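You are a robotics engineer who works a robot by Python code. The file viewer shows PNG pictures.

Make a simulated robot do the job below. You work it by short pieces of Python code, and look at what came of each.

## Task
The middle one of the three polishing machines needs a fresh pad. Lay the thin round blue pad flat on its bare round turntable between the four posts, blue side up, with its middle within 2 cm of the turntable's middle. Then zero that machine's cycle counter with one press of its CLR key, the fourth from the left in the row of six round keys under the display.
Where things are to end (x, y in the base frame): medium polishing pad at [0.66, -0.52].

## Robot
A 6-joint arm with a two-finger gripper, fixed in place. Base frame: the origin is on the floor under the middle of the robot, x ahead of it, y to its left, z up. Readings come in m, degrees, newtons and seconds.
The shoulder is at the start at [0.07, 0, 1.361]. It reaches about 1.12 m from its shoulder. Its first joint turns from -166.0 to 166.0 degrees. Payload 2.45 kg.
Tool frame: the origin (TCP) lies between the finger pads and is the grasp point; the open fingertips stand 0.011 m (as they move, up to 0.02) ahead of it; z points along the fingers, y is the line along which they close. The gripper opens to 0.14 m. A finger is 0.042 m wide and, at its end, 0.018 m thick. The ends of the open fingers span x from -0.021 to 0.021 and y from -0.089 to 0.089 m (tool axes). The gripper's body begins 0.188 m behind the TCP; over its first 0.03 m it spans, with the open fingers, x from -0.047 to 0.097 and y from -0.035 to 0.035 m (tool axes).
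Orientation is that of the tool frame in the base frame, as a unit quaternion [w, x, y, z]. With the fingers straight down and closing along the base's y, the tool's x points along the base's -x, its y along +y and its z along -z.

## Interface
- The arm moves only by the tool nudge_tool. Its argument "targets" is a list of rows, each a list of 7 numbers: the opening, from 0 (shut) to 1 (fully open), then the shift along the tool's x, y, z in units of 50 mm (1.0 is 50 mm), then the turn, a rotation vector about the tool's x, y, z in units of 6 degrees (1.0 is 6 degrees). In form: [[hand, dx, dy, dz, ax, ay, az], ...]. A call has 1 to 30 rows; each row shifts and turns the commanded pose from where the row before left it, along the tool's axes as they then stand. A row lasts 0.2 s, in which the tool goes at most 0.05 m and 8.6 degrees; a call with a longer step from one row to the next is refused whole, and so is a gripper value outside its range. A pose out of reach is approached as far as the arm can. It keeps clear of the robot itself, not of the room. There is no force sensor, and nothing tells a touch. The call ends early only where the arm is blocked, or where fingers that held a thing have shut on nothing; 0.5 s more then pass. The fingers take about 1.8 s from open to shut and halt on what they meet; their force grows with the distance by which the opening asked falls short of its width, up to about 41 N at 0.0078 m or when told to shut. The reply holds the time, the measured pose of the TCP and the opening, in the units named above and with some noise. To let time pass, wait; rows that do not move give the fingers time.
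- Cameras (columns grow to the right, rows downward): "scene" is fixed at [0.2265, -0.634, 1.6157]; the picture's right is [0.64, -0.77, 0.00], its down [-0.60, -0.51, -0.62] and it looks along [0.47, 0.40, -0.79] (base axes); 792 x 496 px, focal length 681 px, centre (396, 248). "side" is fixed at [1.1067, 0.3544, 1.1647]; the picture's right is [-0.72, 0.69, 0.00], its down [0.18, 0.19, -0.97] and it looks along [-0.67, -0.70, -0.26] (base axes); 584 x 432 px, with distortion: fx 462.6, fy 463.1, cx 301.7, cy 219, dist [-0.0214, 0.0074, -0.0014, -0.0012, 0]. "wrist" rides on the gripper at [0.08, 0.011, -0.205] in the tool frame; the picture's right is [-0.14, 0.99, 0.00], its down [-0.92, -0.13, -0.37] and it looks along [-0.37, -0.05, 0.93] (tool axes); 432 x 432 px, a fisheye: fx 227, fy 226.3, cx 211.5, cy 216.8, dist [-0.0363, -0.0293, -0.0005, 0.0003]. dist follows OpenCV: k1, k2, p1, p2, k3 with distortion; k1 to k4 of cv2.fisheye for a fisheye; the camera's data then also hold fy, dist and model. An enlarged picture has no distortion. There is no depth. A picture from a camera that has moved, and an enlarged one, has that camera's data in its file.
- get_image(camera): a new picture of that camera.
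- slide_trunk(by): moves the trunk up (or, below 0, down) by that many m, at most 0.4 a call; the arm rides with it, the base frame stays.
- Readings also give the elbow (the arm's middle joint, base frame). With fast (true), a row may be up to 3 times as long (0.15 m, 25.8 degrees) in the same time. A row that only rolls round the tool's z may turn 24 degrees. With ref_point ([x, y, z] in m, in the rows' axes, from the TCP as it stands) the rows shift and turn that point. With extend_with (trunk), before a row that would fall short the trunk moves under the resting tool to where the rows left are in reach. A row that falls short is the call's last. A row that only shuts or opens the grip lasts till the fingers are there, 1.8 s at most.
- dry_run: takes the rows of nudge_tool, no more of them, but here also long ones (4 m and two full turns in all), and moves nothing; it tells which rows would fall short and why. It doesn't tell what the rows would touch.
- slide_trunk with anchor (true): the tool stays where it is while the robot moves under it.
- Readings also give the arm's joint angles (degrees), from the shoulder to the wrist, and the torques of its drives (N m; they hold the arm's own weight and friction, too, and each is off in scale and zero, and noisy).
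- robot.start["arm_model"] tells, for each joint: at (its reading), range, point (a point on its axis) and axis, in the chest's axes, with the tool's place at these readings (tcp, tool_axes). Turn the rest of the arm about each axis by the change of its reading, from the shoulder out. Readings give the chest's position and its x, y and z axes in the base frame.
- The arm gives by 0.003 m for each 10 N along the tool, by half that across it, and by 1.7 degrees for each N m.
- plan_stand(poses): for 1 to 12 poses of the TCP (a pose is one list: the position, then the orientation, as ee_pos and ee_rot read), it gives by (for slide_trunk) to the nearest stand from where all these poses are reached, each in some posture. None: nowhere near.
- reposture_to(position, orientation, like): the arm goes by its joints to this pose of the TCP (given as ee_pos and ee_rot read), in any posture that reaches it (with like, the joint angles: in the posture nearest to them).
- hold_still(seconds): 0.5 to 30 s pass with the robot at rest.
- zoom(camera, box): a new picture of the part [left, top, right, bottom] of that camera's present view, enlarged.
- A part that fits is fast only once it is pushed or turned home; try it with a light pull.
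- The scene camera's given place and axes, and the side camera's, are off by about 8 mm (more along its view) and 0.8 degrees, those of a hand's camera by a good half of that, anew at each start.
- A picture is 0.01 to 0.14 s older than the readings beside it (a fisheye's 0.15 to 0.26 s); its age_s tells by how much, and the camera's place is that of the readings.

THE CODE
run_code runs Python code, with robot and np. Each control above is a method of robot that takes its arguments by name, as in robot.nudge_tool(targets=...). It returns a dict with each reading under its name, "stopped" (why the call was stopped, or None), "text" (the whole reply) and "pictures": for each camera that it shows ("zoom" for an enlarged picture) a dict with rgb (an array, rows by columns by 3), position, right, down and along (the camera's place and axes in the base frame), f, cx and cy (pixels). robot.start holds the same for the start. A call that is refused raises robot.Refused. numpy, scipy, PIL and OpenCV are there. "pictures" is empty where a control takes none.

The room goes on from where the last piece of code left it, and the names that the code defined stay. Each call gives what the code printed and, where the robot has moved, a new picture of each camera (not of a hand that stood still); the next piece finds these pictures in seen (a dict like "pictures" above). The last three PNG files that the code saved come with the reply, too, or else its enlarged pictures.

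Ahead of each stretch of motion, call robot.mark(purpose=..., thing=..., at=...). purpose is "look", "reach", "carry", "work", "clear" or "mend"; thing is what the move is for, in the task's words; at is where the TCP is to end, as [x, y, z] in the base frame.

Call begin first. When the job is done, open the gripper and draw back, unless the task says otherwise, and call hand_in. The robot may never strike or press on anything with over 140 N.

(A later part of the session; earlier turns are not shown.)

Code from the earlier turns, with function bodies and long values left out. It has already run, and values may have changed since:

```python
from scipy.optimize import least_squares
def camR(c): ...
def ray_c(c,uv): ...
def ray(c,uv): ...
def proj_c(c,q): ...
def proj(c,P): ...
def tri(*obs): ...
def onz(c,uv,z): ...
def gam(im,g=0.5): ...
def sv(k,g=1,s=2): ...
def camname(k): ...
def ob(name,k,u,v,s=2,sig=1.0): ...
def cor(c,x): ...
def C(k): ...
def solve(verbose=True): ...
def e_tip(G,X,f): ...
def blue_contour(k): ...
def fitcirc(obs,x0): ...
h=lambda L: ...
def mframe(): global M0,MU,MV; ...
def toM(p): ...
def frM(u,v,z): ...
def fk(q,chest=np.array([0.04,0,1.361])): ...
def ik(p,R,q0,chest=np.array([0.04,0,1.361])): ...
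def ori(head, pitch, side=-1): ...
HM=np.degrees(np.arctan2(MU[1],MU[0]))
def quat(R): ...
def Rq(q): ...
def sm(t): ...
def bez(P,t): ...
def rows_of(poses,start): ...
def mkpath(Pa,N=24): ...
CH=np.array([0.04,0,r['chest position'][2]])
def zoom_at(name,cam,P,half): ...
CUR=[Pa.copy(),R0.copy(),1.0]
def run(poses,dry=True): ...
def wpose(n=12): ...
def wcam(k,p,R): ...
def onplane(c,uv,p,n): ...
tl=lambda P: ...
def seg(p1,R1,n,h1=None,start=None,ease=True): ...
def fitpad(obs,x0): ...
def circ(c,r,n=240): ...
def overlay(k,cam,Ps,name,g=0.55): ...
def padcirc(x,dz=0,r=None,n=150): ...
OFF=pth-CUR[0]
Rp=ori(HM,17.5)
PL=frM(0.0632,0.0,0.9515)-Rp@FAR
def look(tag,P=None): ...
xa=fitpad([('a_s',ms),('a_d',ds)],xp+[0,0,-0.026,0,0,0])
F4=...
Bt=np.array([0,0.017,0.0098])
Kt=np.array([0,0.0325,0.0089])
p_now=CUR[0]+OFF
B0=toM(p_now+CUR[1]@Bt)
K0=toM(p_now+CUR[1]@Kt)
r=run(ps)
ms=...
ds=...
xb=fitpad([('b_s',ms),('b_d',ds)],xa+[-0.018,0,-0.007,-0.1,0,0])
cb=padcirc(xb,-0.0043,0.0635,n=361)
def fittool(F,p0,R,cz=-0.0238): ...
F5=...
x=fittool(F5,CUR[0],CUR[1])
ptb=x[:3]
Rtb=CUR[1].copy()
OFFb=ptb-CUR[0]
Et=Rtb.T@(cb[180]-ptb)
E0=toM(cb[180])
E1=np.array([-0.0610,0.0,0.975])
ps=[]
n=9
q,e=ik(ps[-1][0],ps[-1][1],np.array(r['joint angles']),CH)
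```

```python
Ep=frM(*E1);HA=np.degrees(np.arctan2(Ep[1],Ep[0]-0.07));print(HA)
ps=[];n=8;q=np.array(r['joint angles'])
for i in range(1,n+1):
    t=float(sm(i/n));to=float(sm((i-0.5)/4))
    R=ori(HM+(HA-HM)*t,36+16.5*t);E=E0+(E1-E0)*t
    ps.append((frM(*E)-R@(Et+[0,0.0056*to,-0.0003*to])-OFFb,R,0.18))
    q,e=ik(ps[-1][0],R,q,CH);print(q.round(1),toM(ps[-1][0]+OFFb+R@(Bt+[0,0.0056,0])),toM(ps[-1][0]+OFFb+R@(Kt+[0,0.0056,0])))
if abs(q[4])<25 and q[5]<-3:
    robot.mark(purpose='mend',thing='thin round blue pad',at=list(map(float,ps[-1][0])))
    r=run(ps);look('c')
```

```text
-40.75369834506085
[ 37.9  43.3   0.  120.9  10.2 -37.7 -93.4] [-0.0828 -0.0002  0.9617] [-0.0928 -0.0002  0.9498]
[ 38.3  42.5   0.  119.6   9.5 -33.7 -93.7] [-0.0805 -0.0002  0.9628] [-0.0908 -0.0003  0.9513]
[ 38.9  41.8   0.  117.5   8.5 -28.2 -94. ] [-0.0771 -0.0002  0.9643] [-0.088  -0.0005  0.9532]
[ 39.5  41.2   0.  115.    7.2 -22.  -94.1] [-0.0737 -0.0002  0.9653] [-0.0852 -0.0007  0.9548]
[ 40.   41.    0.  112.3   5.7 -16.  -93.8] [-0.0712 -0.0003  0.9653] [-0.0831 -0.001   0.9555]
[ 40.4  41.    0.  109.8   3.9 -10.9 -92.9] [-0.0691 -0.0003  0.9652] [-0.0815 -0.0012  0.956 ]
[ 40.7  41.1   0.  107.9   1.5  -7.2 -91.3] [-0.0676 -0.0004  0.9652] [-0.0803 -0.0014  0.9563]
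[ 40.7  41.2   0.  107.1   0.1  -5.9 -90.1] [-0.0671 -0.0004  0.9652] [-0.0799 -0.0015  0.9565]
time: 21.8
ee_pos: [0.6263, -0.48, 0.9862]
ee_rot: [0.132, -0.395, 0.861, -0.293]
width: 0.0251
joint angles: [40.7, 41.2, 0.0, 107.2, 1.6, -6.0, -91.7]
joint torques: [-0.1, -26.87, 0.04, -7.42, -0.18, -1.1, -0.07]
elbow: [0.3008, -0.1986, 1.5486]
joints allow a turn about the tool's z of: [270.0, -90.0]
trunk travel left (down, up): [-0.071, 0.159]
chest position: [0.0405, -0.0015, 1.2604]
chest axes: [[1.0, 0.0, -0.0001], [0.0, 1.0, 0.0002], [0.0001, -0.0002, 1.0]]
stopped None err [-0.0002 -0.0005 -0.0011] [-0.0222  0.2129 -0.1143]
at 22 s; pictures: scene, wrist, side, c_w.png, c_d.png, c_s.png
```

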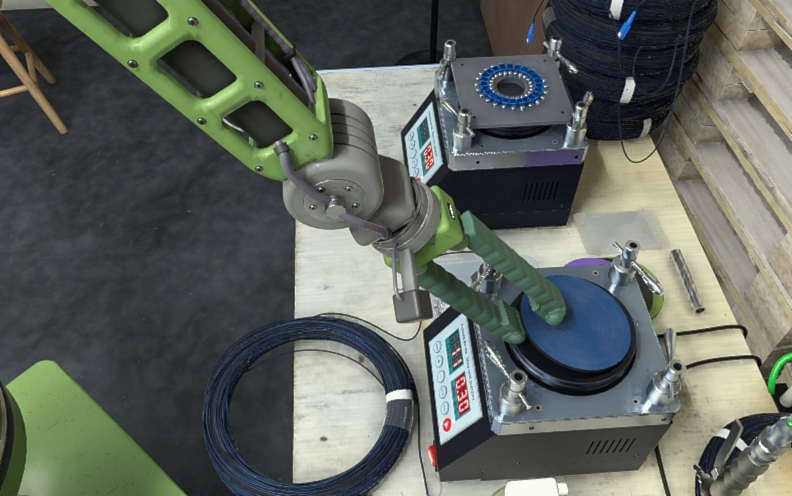

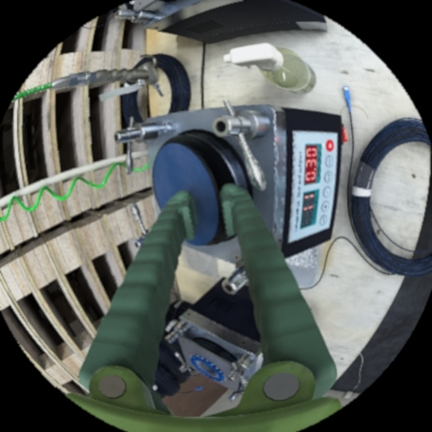

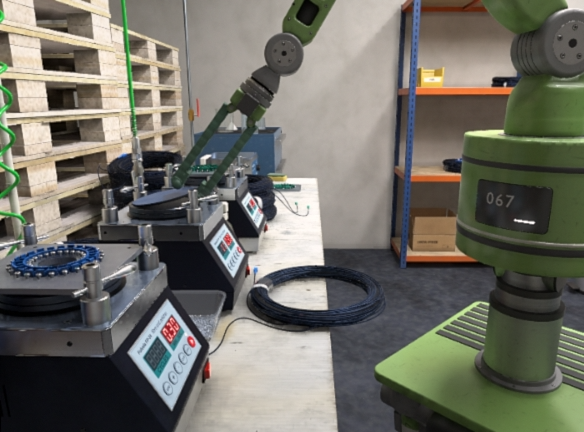

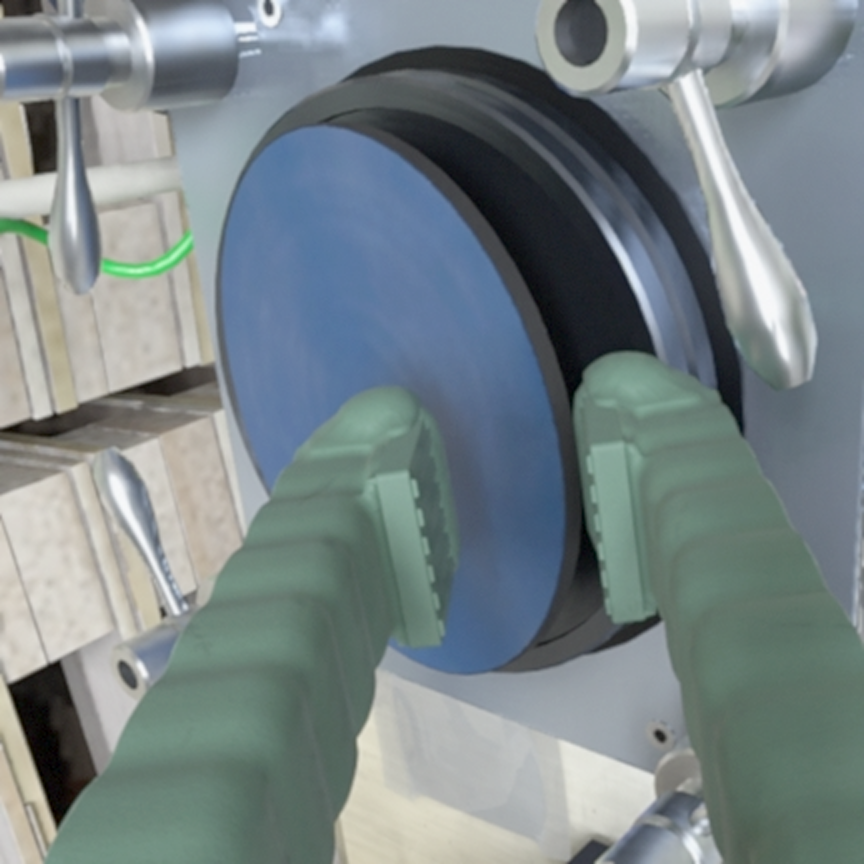

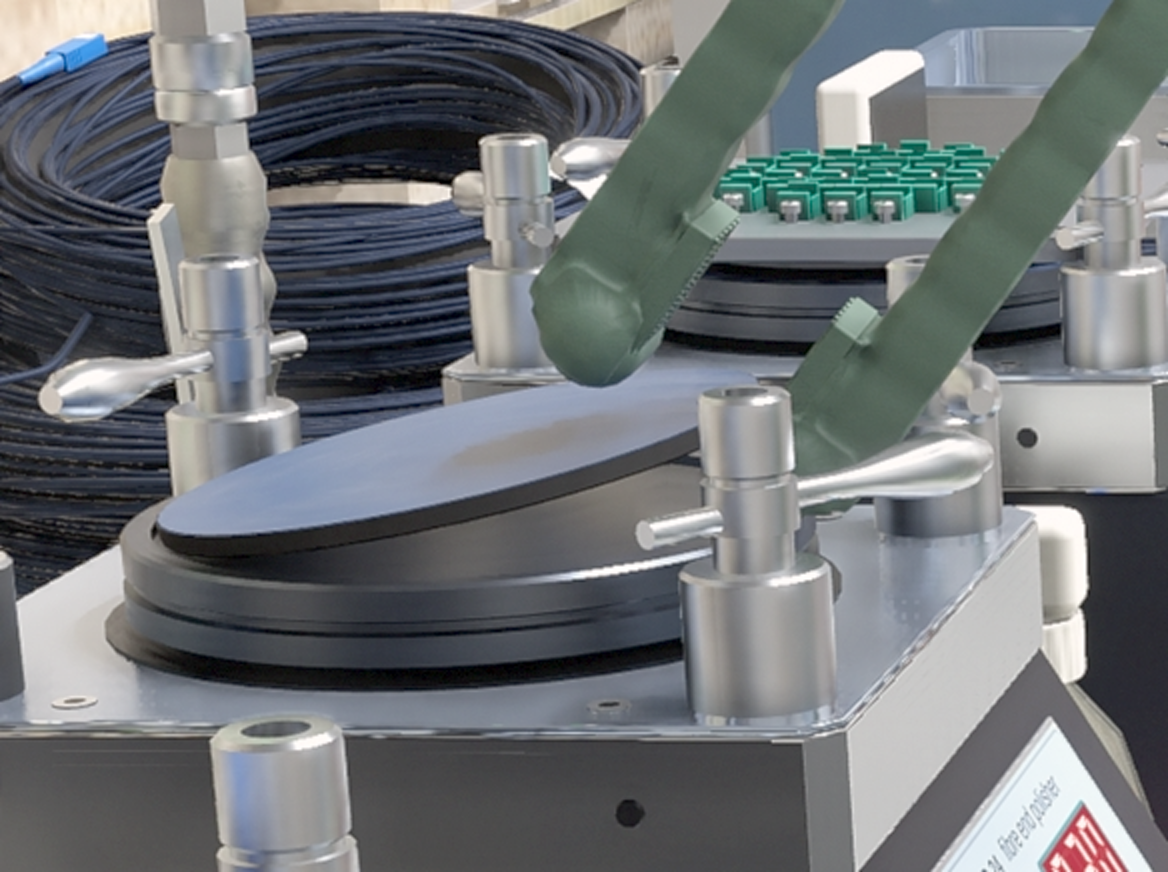

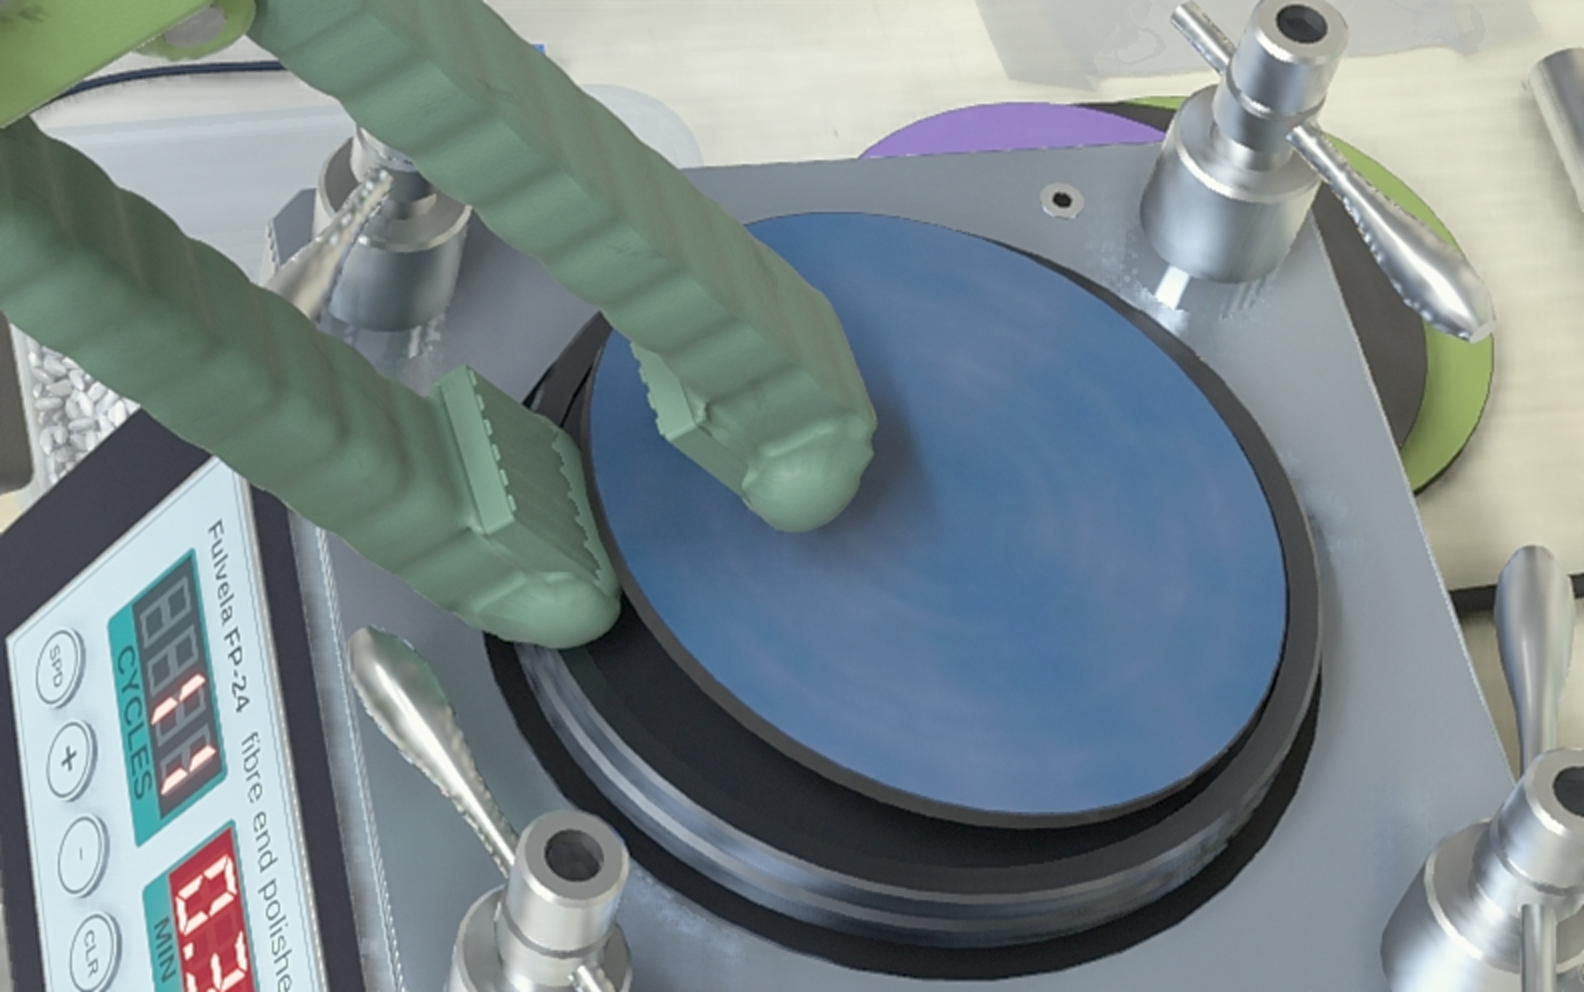

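```python
p0=CUR[0].copy()
ps=[(p0-d*MU-[0,0,dz],CUR[1].copy(),0.18) for d,dz in [(0.001,0),(0.003,0),(0.005,0),(0.007,0.0002),(0.009,0.0005),(0.011,0.0008),(0.012,0.001)]]
robot.mark(purpose='clear',thing='thin round blue pad',at=list(map(float,ps[-1][0])))
r=run(ps);look('e')
```

```text
time: 23.4
ee_pos: [0.6179, -0.4712, 0.9875]
ee_rot: [0.133, -0.395, 0.86, -0.293]
width: 0.0251
joint angles: [40.6, 40.2, 0.0, 109.6, 1.7, -7.5, -91.7]
joint torques: [0.02, -26.83, -0.17, -7.04, -0.18, -0.99, -0.04]
elbow: [0.2936, -0.1932, 1.5552]
joints allow a turn about the tool's z of: [270.0, -80.0]
trunk travel left (down, up): [-0.071, 0.159]
chest position: [0.0403, -0.0013, 1.2604]
chest axes: [[1.0, 0.0, 0.0001], [0.0, 1.0, 0.0], [-0.0001, 0.0, 1.0]]
stopped None err [-0.0002 -0.0003  0.0012] [ 0.0565  0.099  -0.1262]
at 23 s; pictures: scene, wrist, side, e_w.png, e_d.png, e_s.png
```

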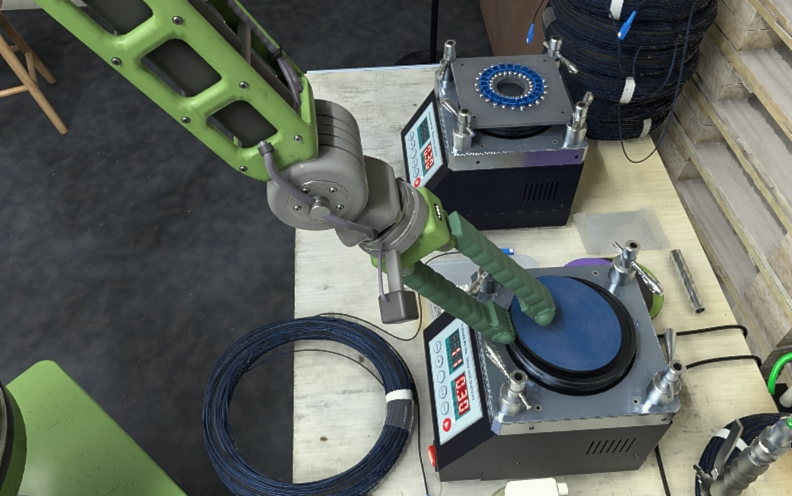

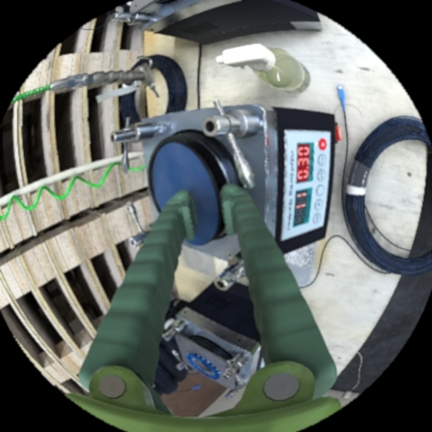

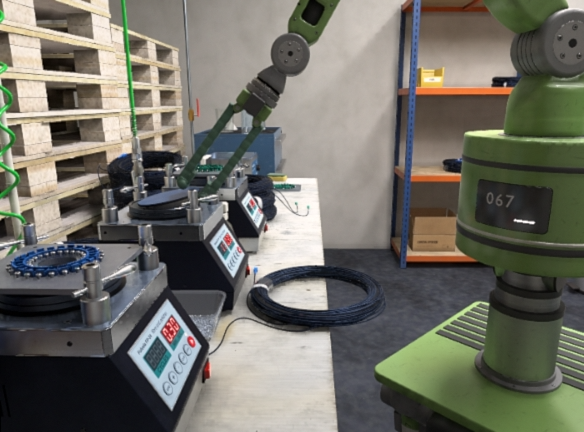

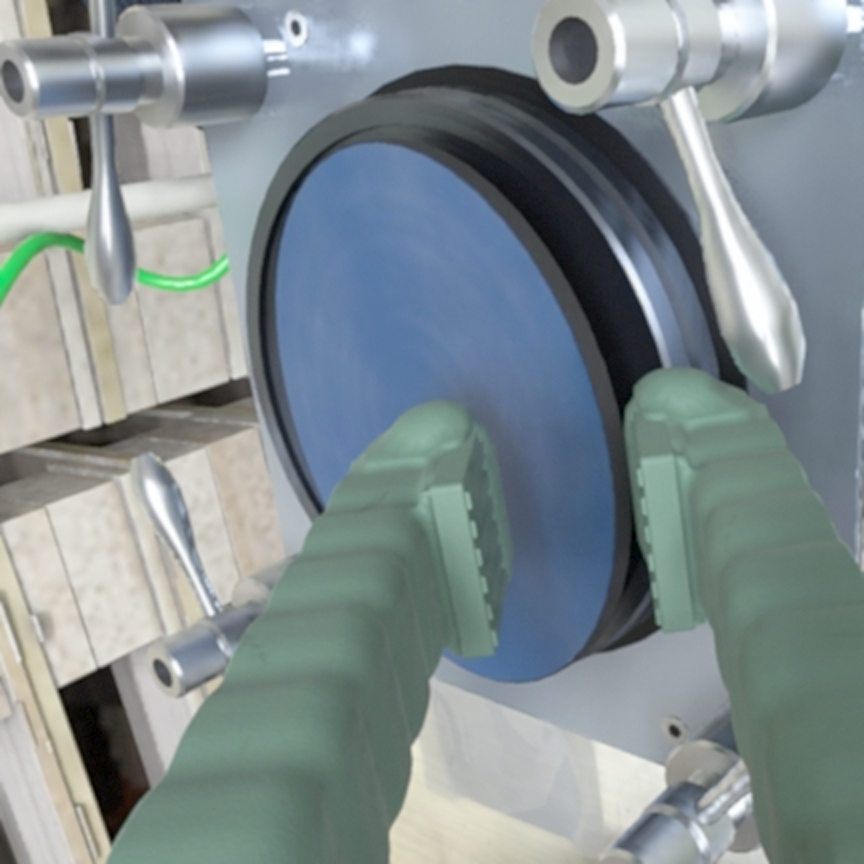

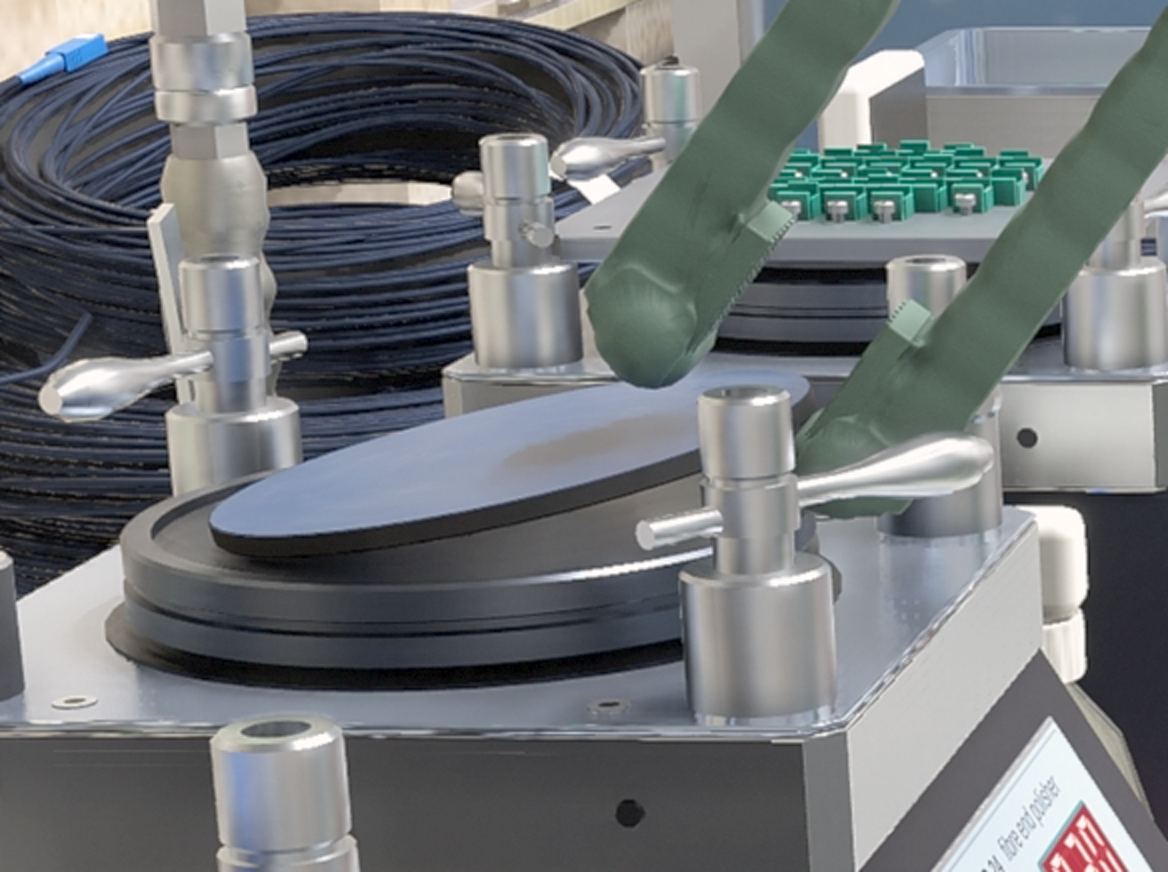

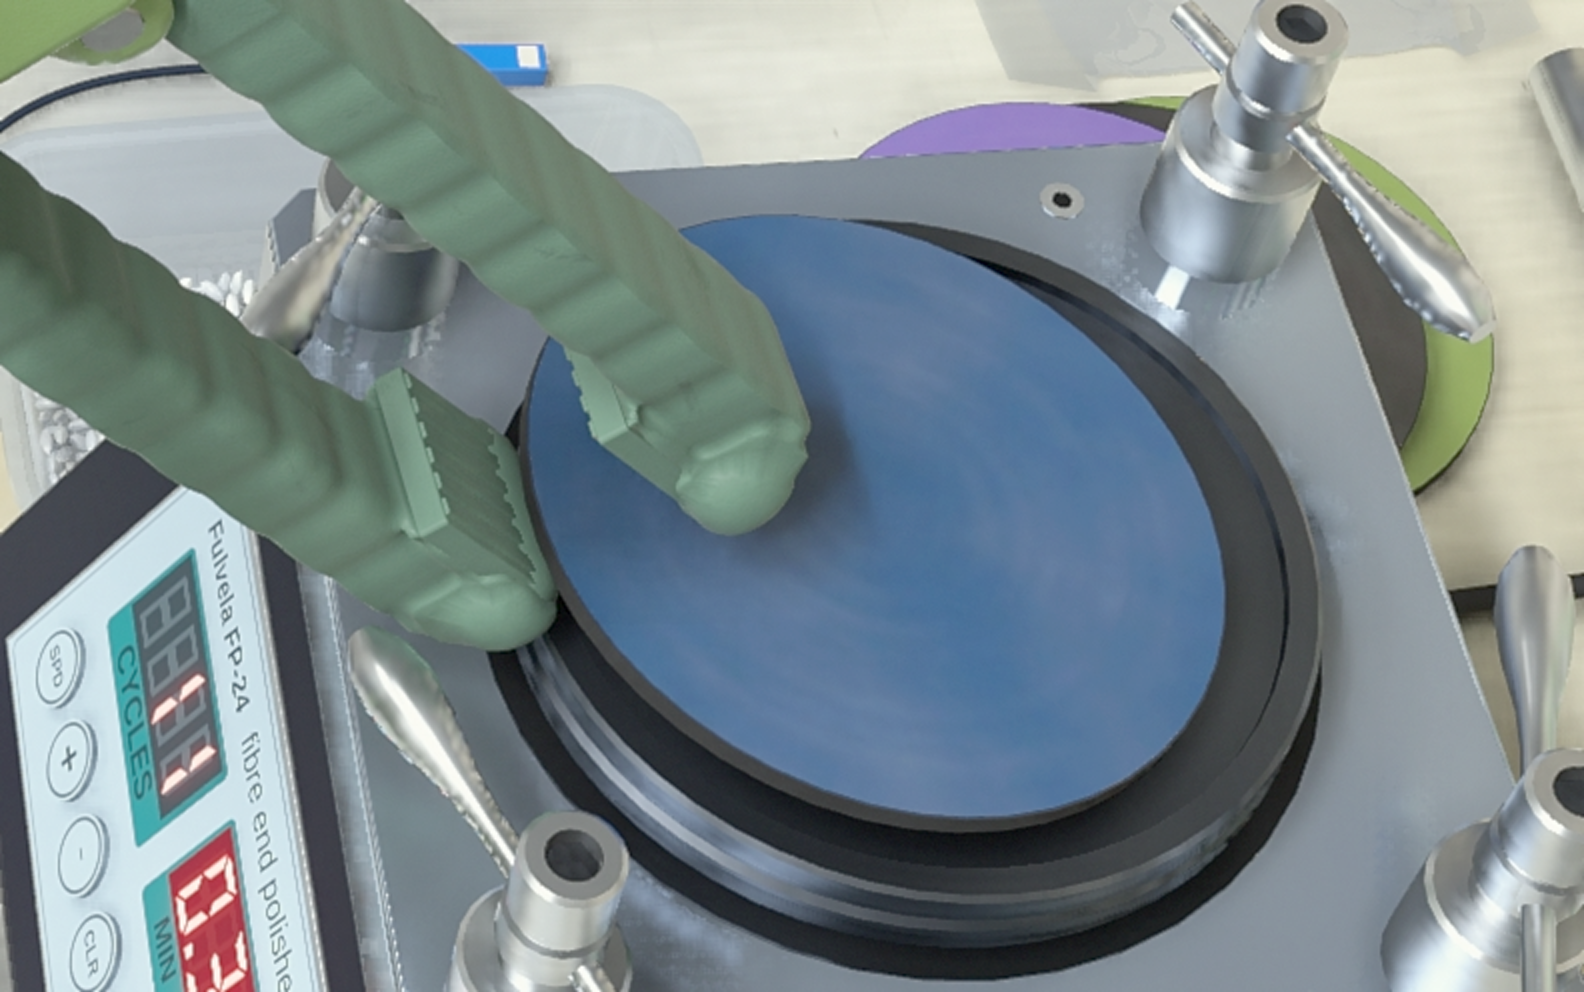

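```python
ms=h([(690,227),(780,214),(870,224),(970,258),(1070,322),(1160,415),(1210,510),(1225,600),(1207,690),(1160,757),(1080,803),(980,817),(880,803),(780,766),(680,700),(590,603),(540,505),(530,420),(548,345)])
ds=h([(209,520),(235,533),(300,535),(400,520),(500,499),(600,476),(690,451),(250,486),(330,456),(430,425),(530,402),(600,388)])
xe=fitpad([('e_s',ms),('e_d',ds)],xb)
ce=padcirc(xe,-0.0048,0.0635,n=361)
print('far bottom edge',toM(ce[0]),'near',toM(ce[180]))
F6=[((1,1),'e_s',(447,524)),((-1,1),'e_s',(403,368)),((1,-1),'e_s',(603,446)),((-1,1),'e_d',(888,322)),((1,1),'e_d',(909,298)),((-1,-1),'e_d',(769,244))]
x=fittool(F6,CUR[0],CUR[1]);pte=x[:3];Rte=CUR[1].copy()
B2=Bt+[0,0.0056,0]
print('near edge in tool',Rte.T@(ce[180]-pte),'B',toM(pte+Rte@B2))
print('lowest',toM(onplane(C('e_d'),h([(850,517),(905,511)]),pte-Rte[:,0]*0.012,Rte[:,0])))
print('upper finger outline',(onplane(C('e_d'),h([(587,298),(594,340),(615,372),(655,387),(690,368),(712,335)]),pte-Rte[:,0]*0.011,Rte[:,0])-pte)@Rte)
Ps=[circ(frM(0,0,0.9335),0.077,120),circ(frM(0,0,0.938),0.071,120),circ(frM(0,0,0.9522),0.071,120),ce[::3]]
overlay('e_d',C('e_d'),Ps,'o2');overlay('e_s',C('e_s'),Ps,'o1')
zoom_at('e2_w','wrist',frM(-0.08,0,0.965),40);sv('e2_w',0.6)
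```

```text
pad M [-0.0089 -0.      0.9671] tilt [10.1567  1.0264] r 0.0631431487960908 cost 8.430760678499054
far bottom edge [ 0.0528 -0.0001  0.9512] near [-0.0723 -0.0001  0.9736]
tool M [-0.0671  0.0003  0.9867] minus cmd [ 0.0008 -0.0011  0.0004] b [0.0148] res [ 0.8  0.2 -0.4 -0.3 -1.3  0.5 -0.3  1.3 -0.2  0.3 -0.6 -2. ]
near edge in tool [-0.0001  0.0121  0.0073] B [-0.079  -0.0008  0.9652]
lowest [[-0.0837  0.0109  0.955 ]
 [-0.0952  0.0098  0.9561]]
upper finger outline [[-0.011  -0.038   0.0097]
 [-0.011  -0.032   0.0162]
 [-0.011  -0.0248  0.0193]
 [-0.011  -0.0164  0.017 ]
 [-0.011  -0.0128  0.0093]
 [-0.011  -0.0131  0.0008]]
at 23 s; pictures: o2.png, o1.png, e2_w.png
```

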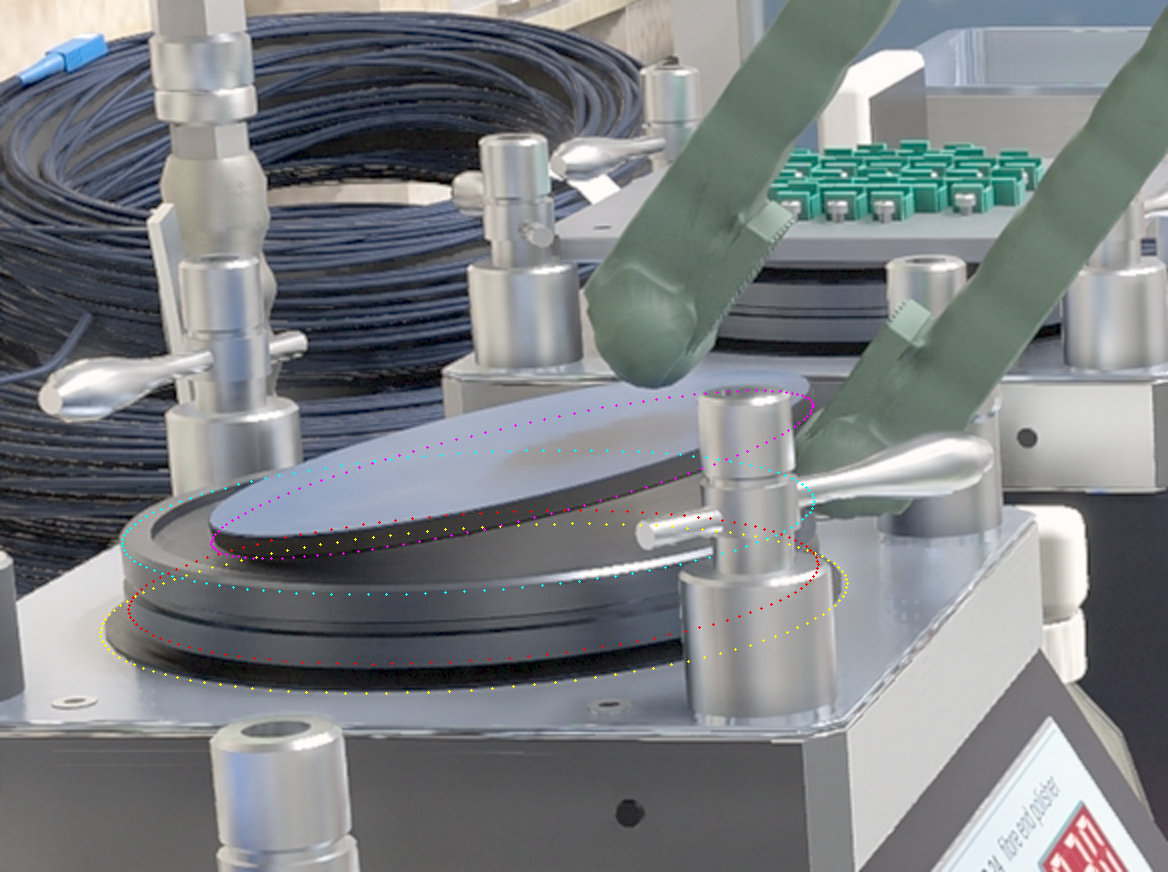

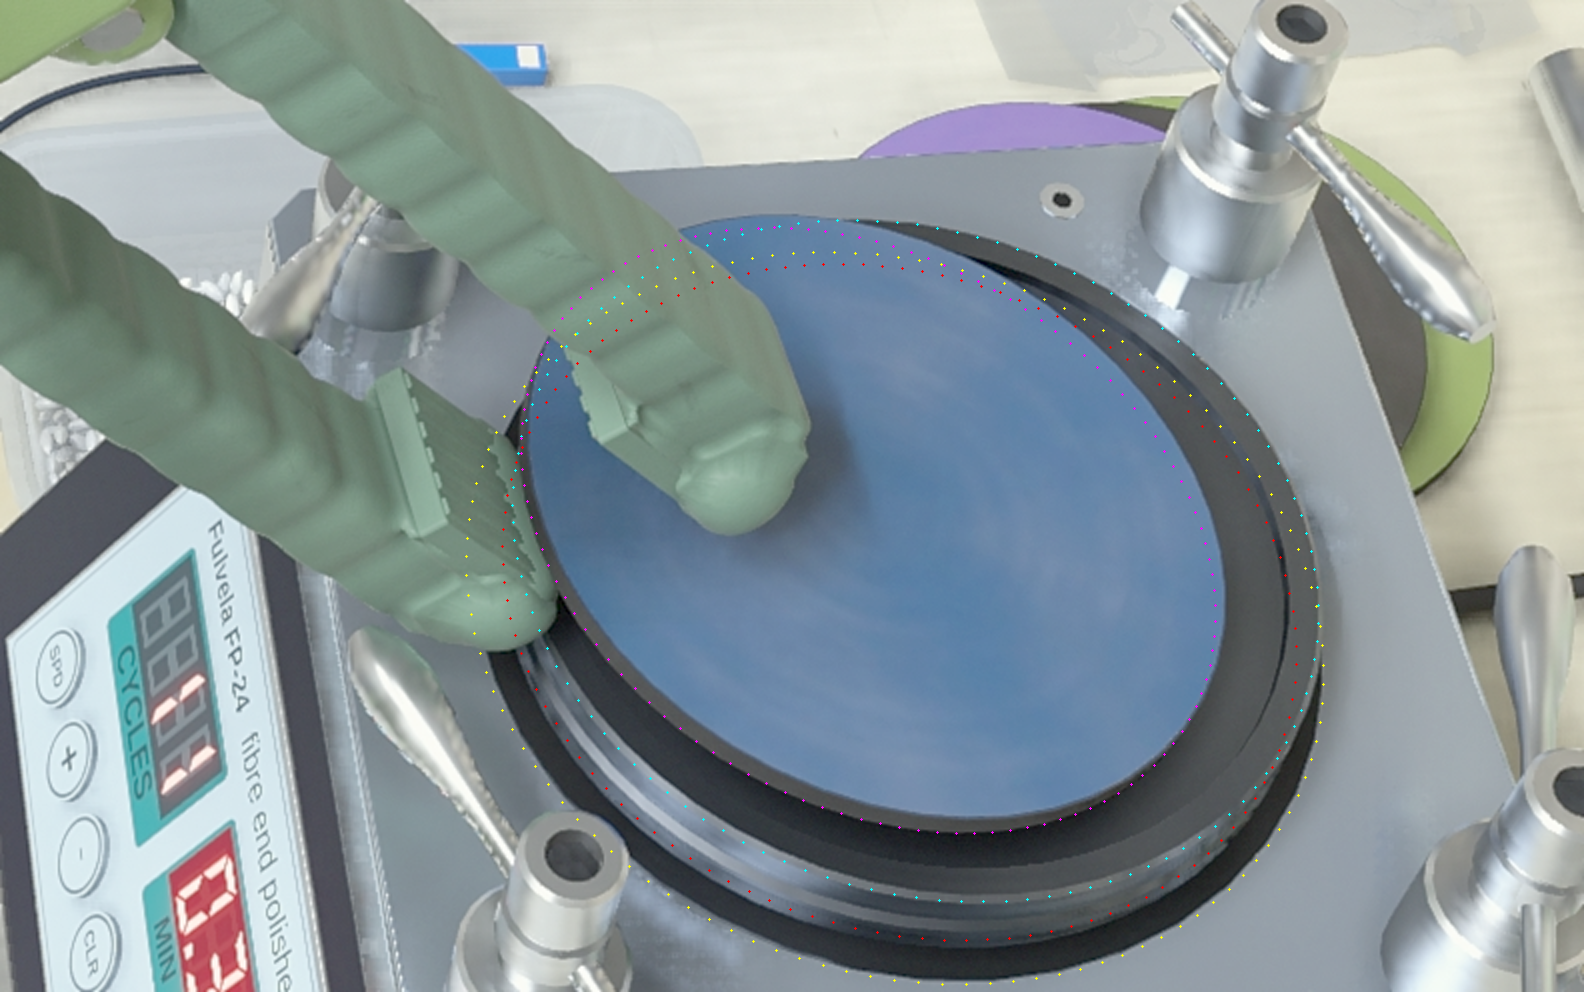

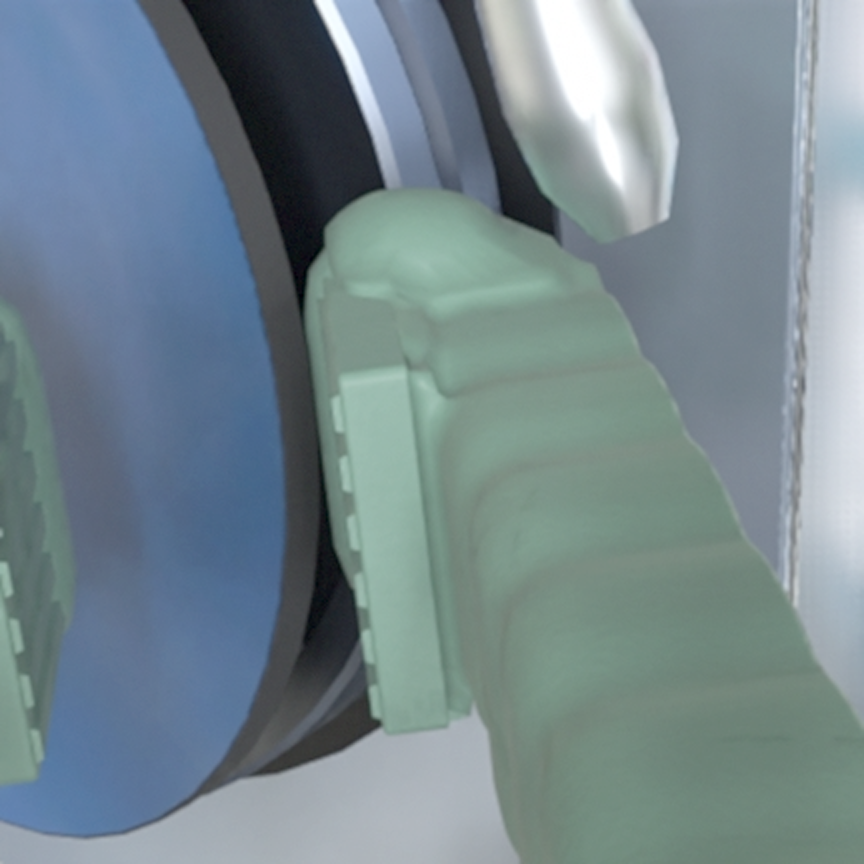

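```python
OFFe=pte-CUR[0]
Bs=toM(pte+Rte@B2);print(Bs)
ps=[];q=np.array(r['joint angles'])
for u,v,z,f in [(-0.0805,-0.0006,0.9648,0.1),(-0.0825,-0.0003,0.963,0.3),(-0.0835,0,0.959,0.55),(-0.0838,0.0003,0.954,0.8),(-0.0840,0.0004,0.9495,0.95),(-0.0842,0.0004,0.9462,1),(-0.0848,0.0004,0.9448,1),(-0.087,0.0004,0.9447,1),(-0.0895,0.0004,0.9447,1),(-0.0915,0.0004,0.9447,1)]:
    R=ori(HA+(HM-HA)*f,52.5);ps.append((frM(u,v,z)-R@B2-OFFe,R,0.18))
    q,e=ik(ps[-1][0],R,q,CH);print(q.round(1))
robot.mark(purpose='mend',thing='thin round blue pad',at=list(map(float,ps[-1][0])))
r=run(ps);look('g')
```

```text
[-0.079  -0.0008  0.9652]
[ 40.4  40.3   0.  109.7   4.   -7.5 -93.3]
[ 40.   40.3   0.  110.   10.1  -7.9 -98.2]
[  39.5   40.7    0.   110.1   16.6   -8.6 -103.2]
[  39.    41.3    0.   110.1   22.1   -9.4 -107.2]
[  38.8   41.8    0.   110.    24.6  -10.  -108.9]
[  38.7   42.2    0.   110.    25.   -10.4 -108.9]
[  38.7   42.3    0.   110.1   24.5  -10.6 -108.4]
[  38.6   42.1    0.   110.5   24.1  -10.8 -107.9]
[  38.6   41.9    0.   110.9   23.6  -11.1 -107.4]
[  38.6   41.8    0.   111.3   23.2  -11.3 -107. ]
time: 25.7
ee_pos: [0.6083, -0.463, 0.9648]
ee_rot: [0.122, -0.357, 0.877, -0.299]
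width: 0.0248
joint angles: [38.6, 41.8, 0.0, 111.5, 22.4, -11.7, -106.4]
joint torques: [-0.55, -25.68, 0.04, -6.69, -0.16, -0.9, -0.08]
elbow: [0.3125, -0.19, 1.5429]
joints allow a turn about the tool's z of: [280.0, -70.0]
trunk travel left (down, up): [-0.071, 0.159]
chest position: [0.0404, -0.0013, 1.2604]
chest axes: [[1.0, 0.0, 0.0], [0.0, 1.0, 0.0], [0.0, 0.0, 1.0]]
stopped None err [-0.0012 -0.0011 -0.001 ] [ 0.1637 -0.1156 -0.1031]
at 26 s; pictures: scene, wrist, side, g_w.png, g_d.png, g_s.png
```

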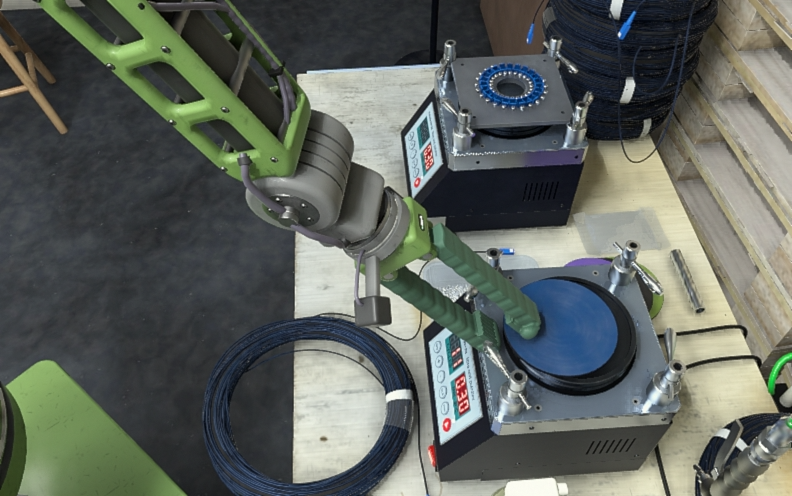

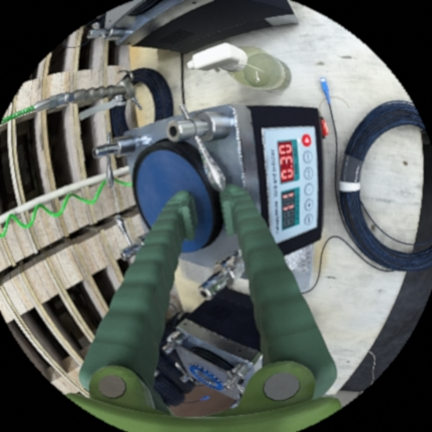

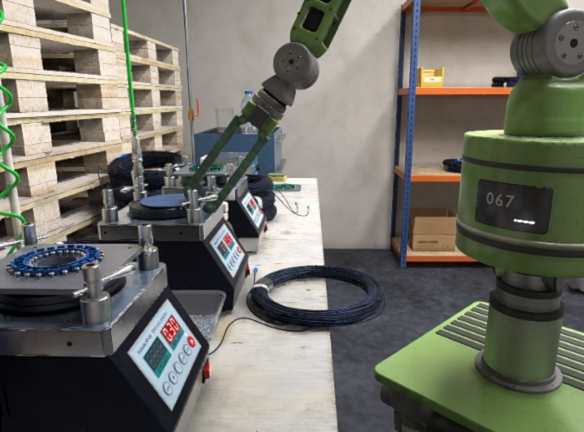

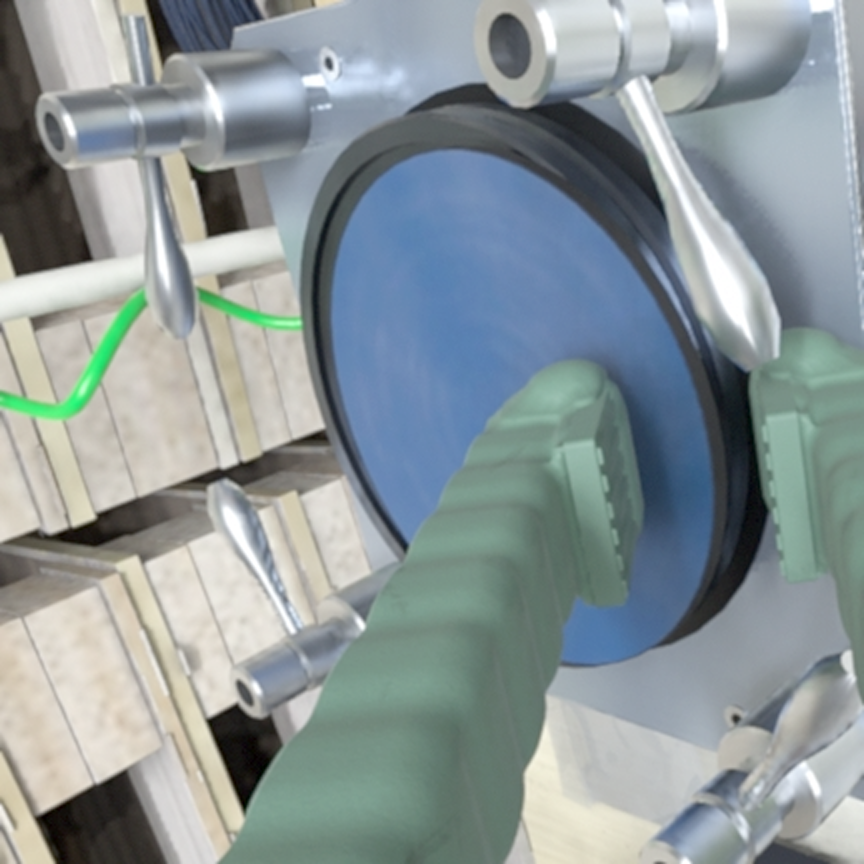

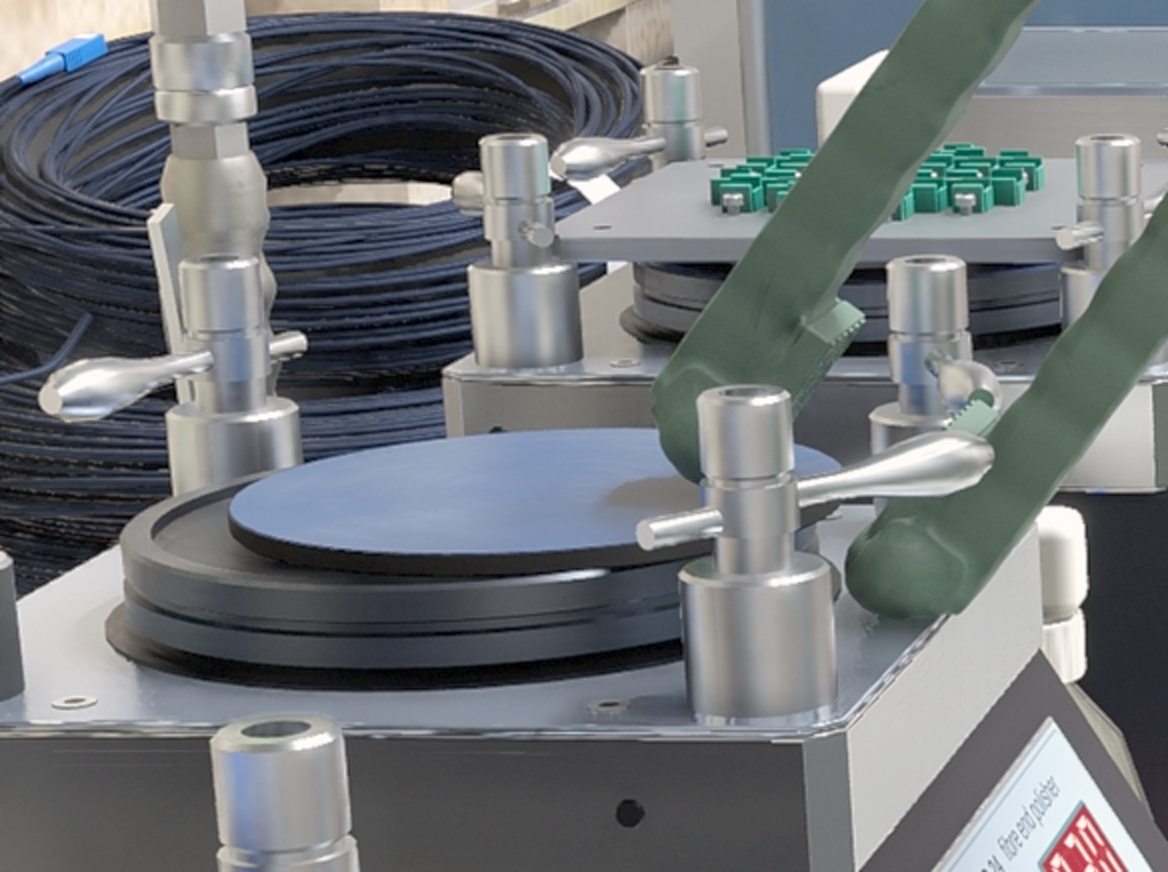

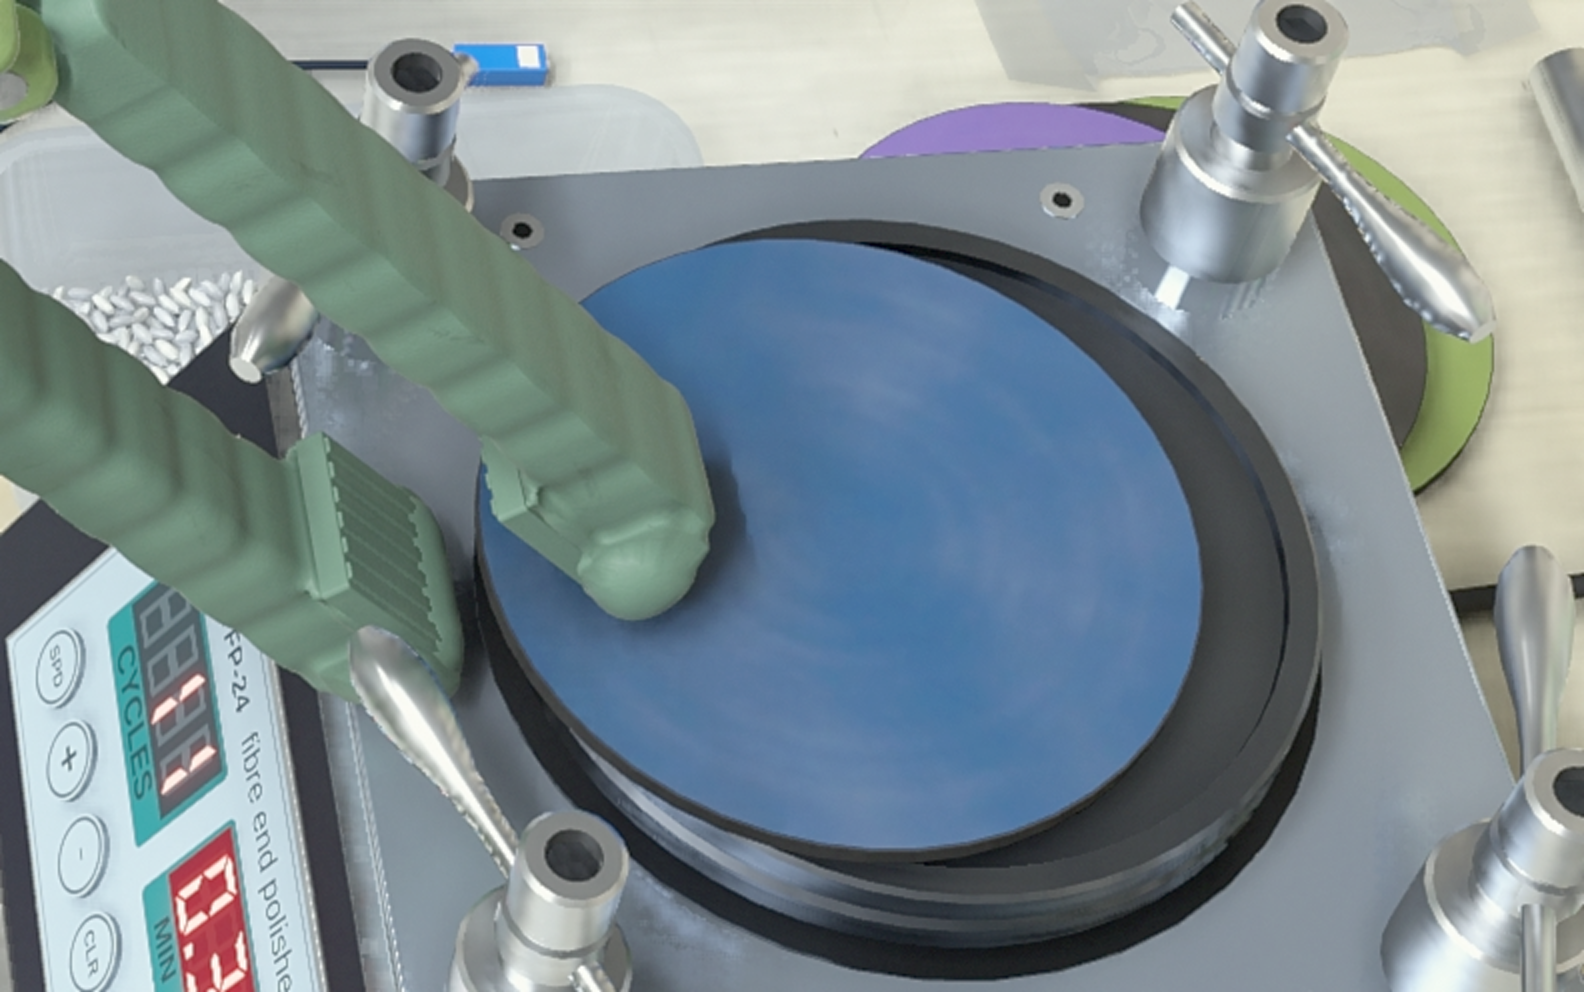

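```python
ms=h([(590,297),(680,255),(790,239),(900,253),(1000,293),(1100,369),(1170,465),(1201,590),(1182,695),(1125,773),(1030,830),(910,849),(800,836),(700,801),(600,734),(525,645),(487,550)])
ds=h([(229,510),(260,533),(330,548),(420,555),(500,555),(600,547),(260,481),(330,458),(430,440),(530,430),(620,428),(820,452)])
xg=fitpad([('g_s',ms),('g_d',ds)],[-0.015,0,0.958,0,0,0.063])
cg=padcirc(xg,-0.0048,0.0635,n=361)
print('far bottom edge',toM(cg[0]),'near',toM(cg[180]))
F7=[((1,1),'g_s',(350,590)),((-1,1),'g_s',(324,432)),((1,-1),'g_s',(502,524)),((-1,1),'g_d',(945,418)),((1,1),'g_d',(982,391)),((-1,-1),'g_d',(831,343)),((1,-1),'g_d',(865,316))]
x=fittool(F7,CUR[0],CUR[1]);ptg=x[:3];Rtg=CUR[1].copy()
print('B',toM(ptg+Rtg@B2),'lowest',toM(onplane(C('g_d'),h([(905,618),(846,570)]),ptg-Rtg[:,0]*0.012,Rtg[:,0])))
```

```text
pad M [-0.0144 -0.0004  0.9588] tilt [0.1772 0.1861] r 0.06319180106457083 cost 8.567982132695946
far bottom edge [ 0.0491 -0.0004  0.9538] near [-0.0779 -0.0004  0.9542]
tool M [-0.0799 -0.0011  0.9661] minus cmd [-0.0005 -0.0019  0.0002] b [0.0146] res [ 0.7 -0.5  0.2  0.1 -1.5  0.8  0.3  2.5 -1.9  1.4 -0.3 -2.2  0.9 -2. ]
B [-0.0919 -0.0011  0.9445] lowest [[-0.0942  0.0109  0.9331]
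 [-0.0822  0.0109  0.9435]]
at 26 s; pictures: none, as the robot has not moved
```

```python
OFFg=ptg-CUR[0];Bs=toM(ptg+Rtg@B2)
ps=[(frM(u,Bs[1],z)-Rtg@B2-OFFg,Rtg,0.18) for u,z in [(-0.092,0.948),(-0.092,0.955),(-0.0913,0.9615),(-0.089,0.9648),(-0.0855,0.9657),(-0.0815,0.9658),(-0.0775,0.9658),(-0.074,0.9658),(-0.0715,0.9658),(-0.0704,0.9658)]]
robot.mark(purpose='work',thing='thin round blue pad',at=list(map(float,ps[-1][0])))
r=run(ps);look('i')
```

```text
time: 28.0
ee_pos: [0.6228, -0.4757, 0.9891]
ee_rot: [0.121, -0.357, 0.877, -0.298]
width: 0.0248
joint angles: [39.0, 40.8, 0.0, 107.8, 35.4, -7.1, -119.8]
joint torques: [0.74, -23.68, -0.02, -6.85, -0.16, -0.82, -0.04]
elbow: [0.3067, -0.1909, 1.5492]
joints allow a turn about the tool's z of: [300.0, -60.0]
trunk travel left (down, up): [-0.071, 0.159]
chest position: [0.0401, -0.001, 1.2604]
chest axes: [[1.0, 0.0, 0.0003], [0.0, 1.0, -0.0002], [-0.0003, 0.0002, 1.0]]
stopped None err [-0.0017  0.0016  0.002 ] [ 0.0225 -0.0559 -0.1235]
at 28 s; pictures: scene, wrist, side, i_w.png, i_d.png, i_s.png
```

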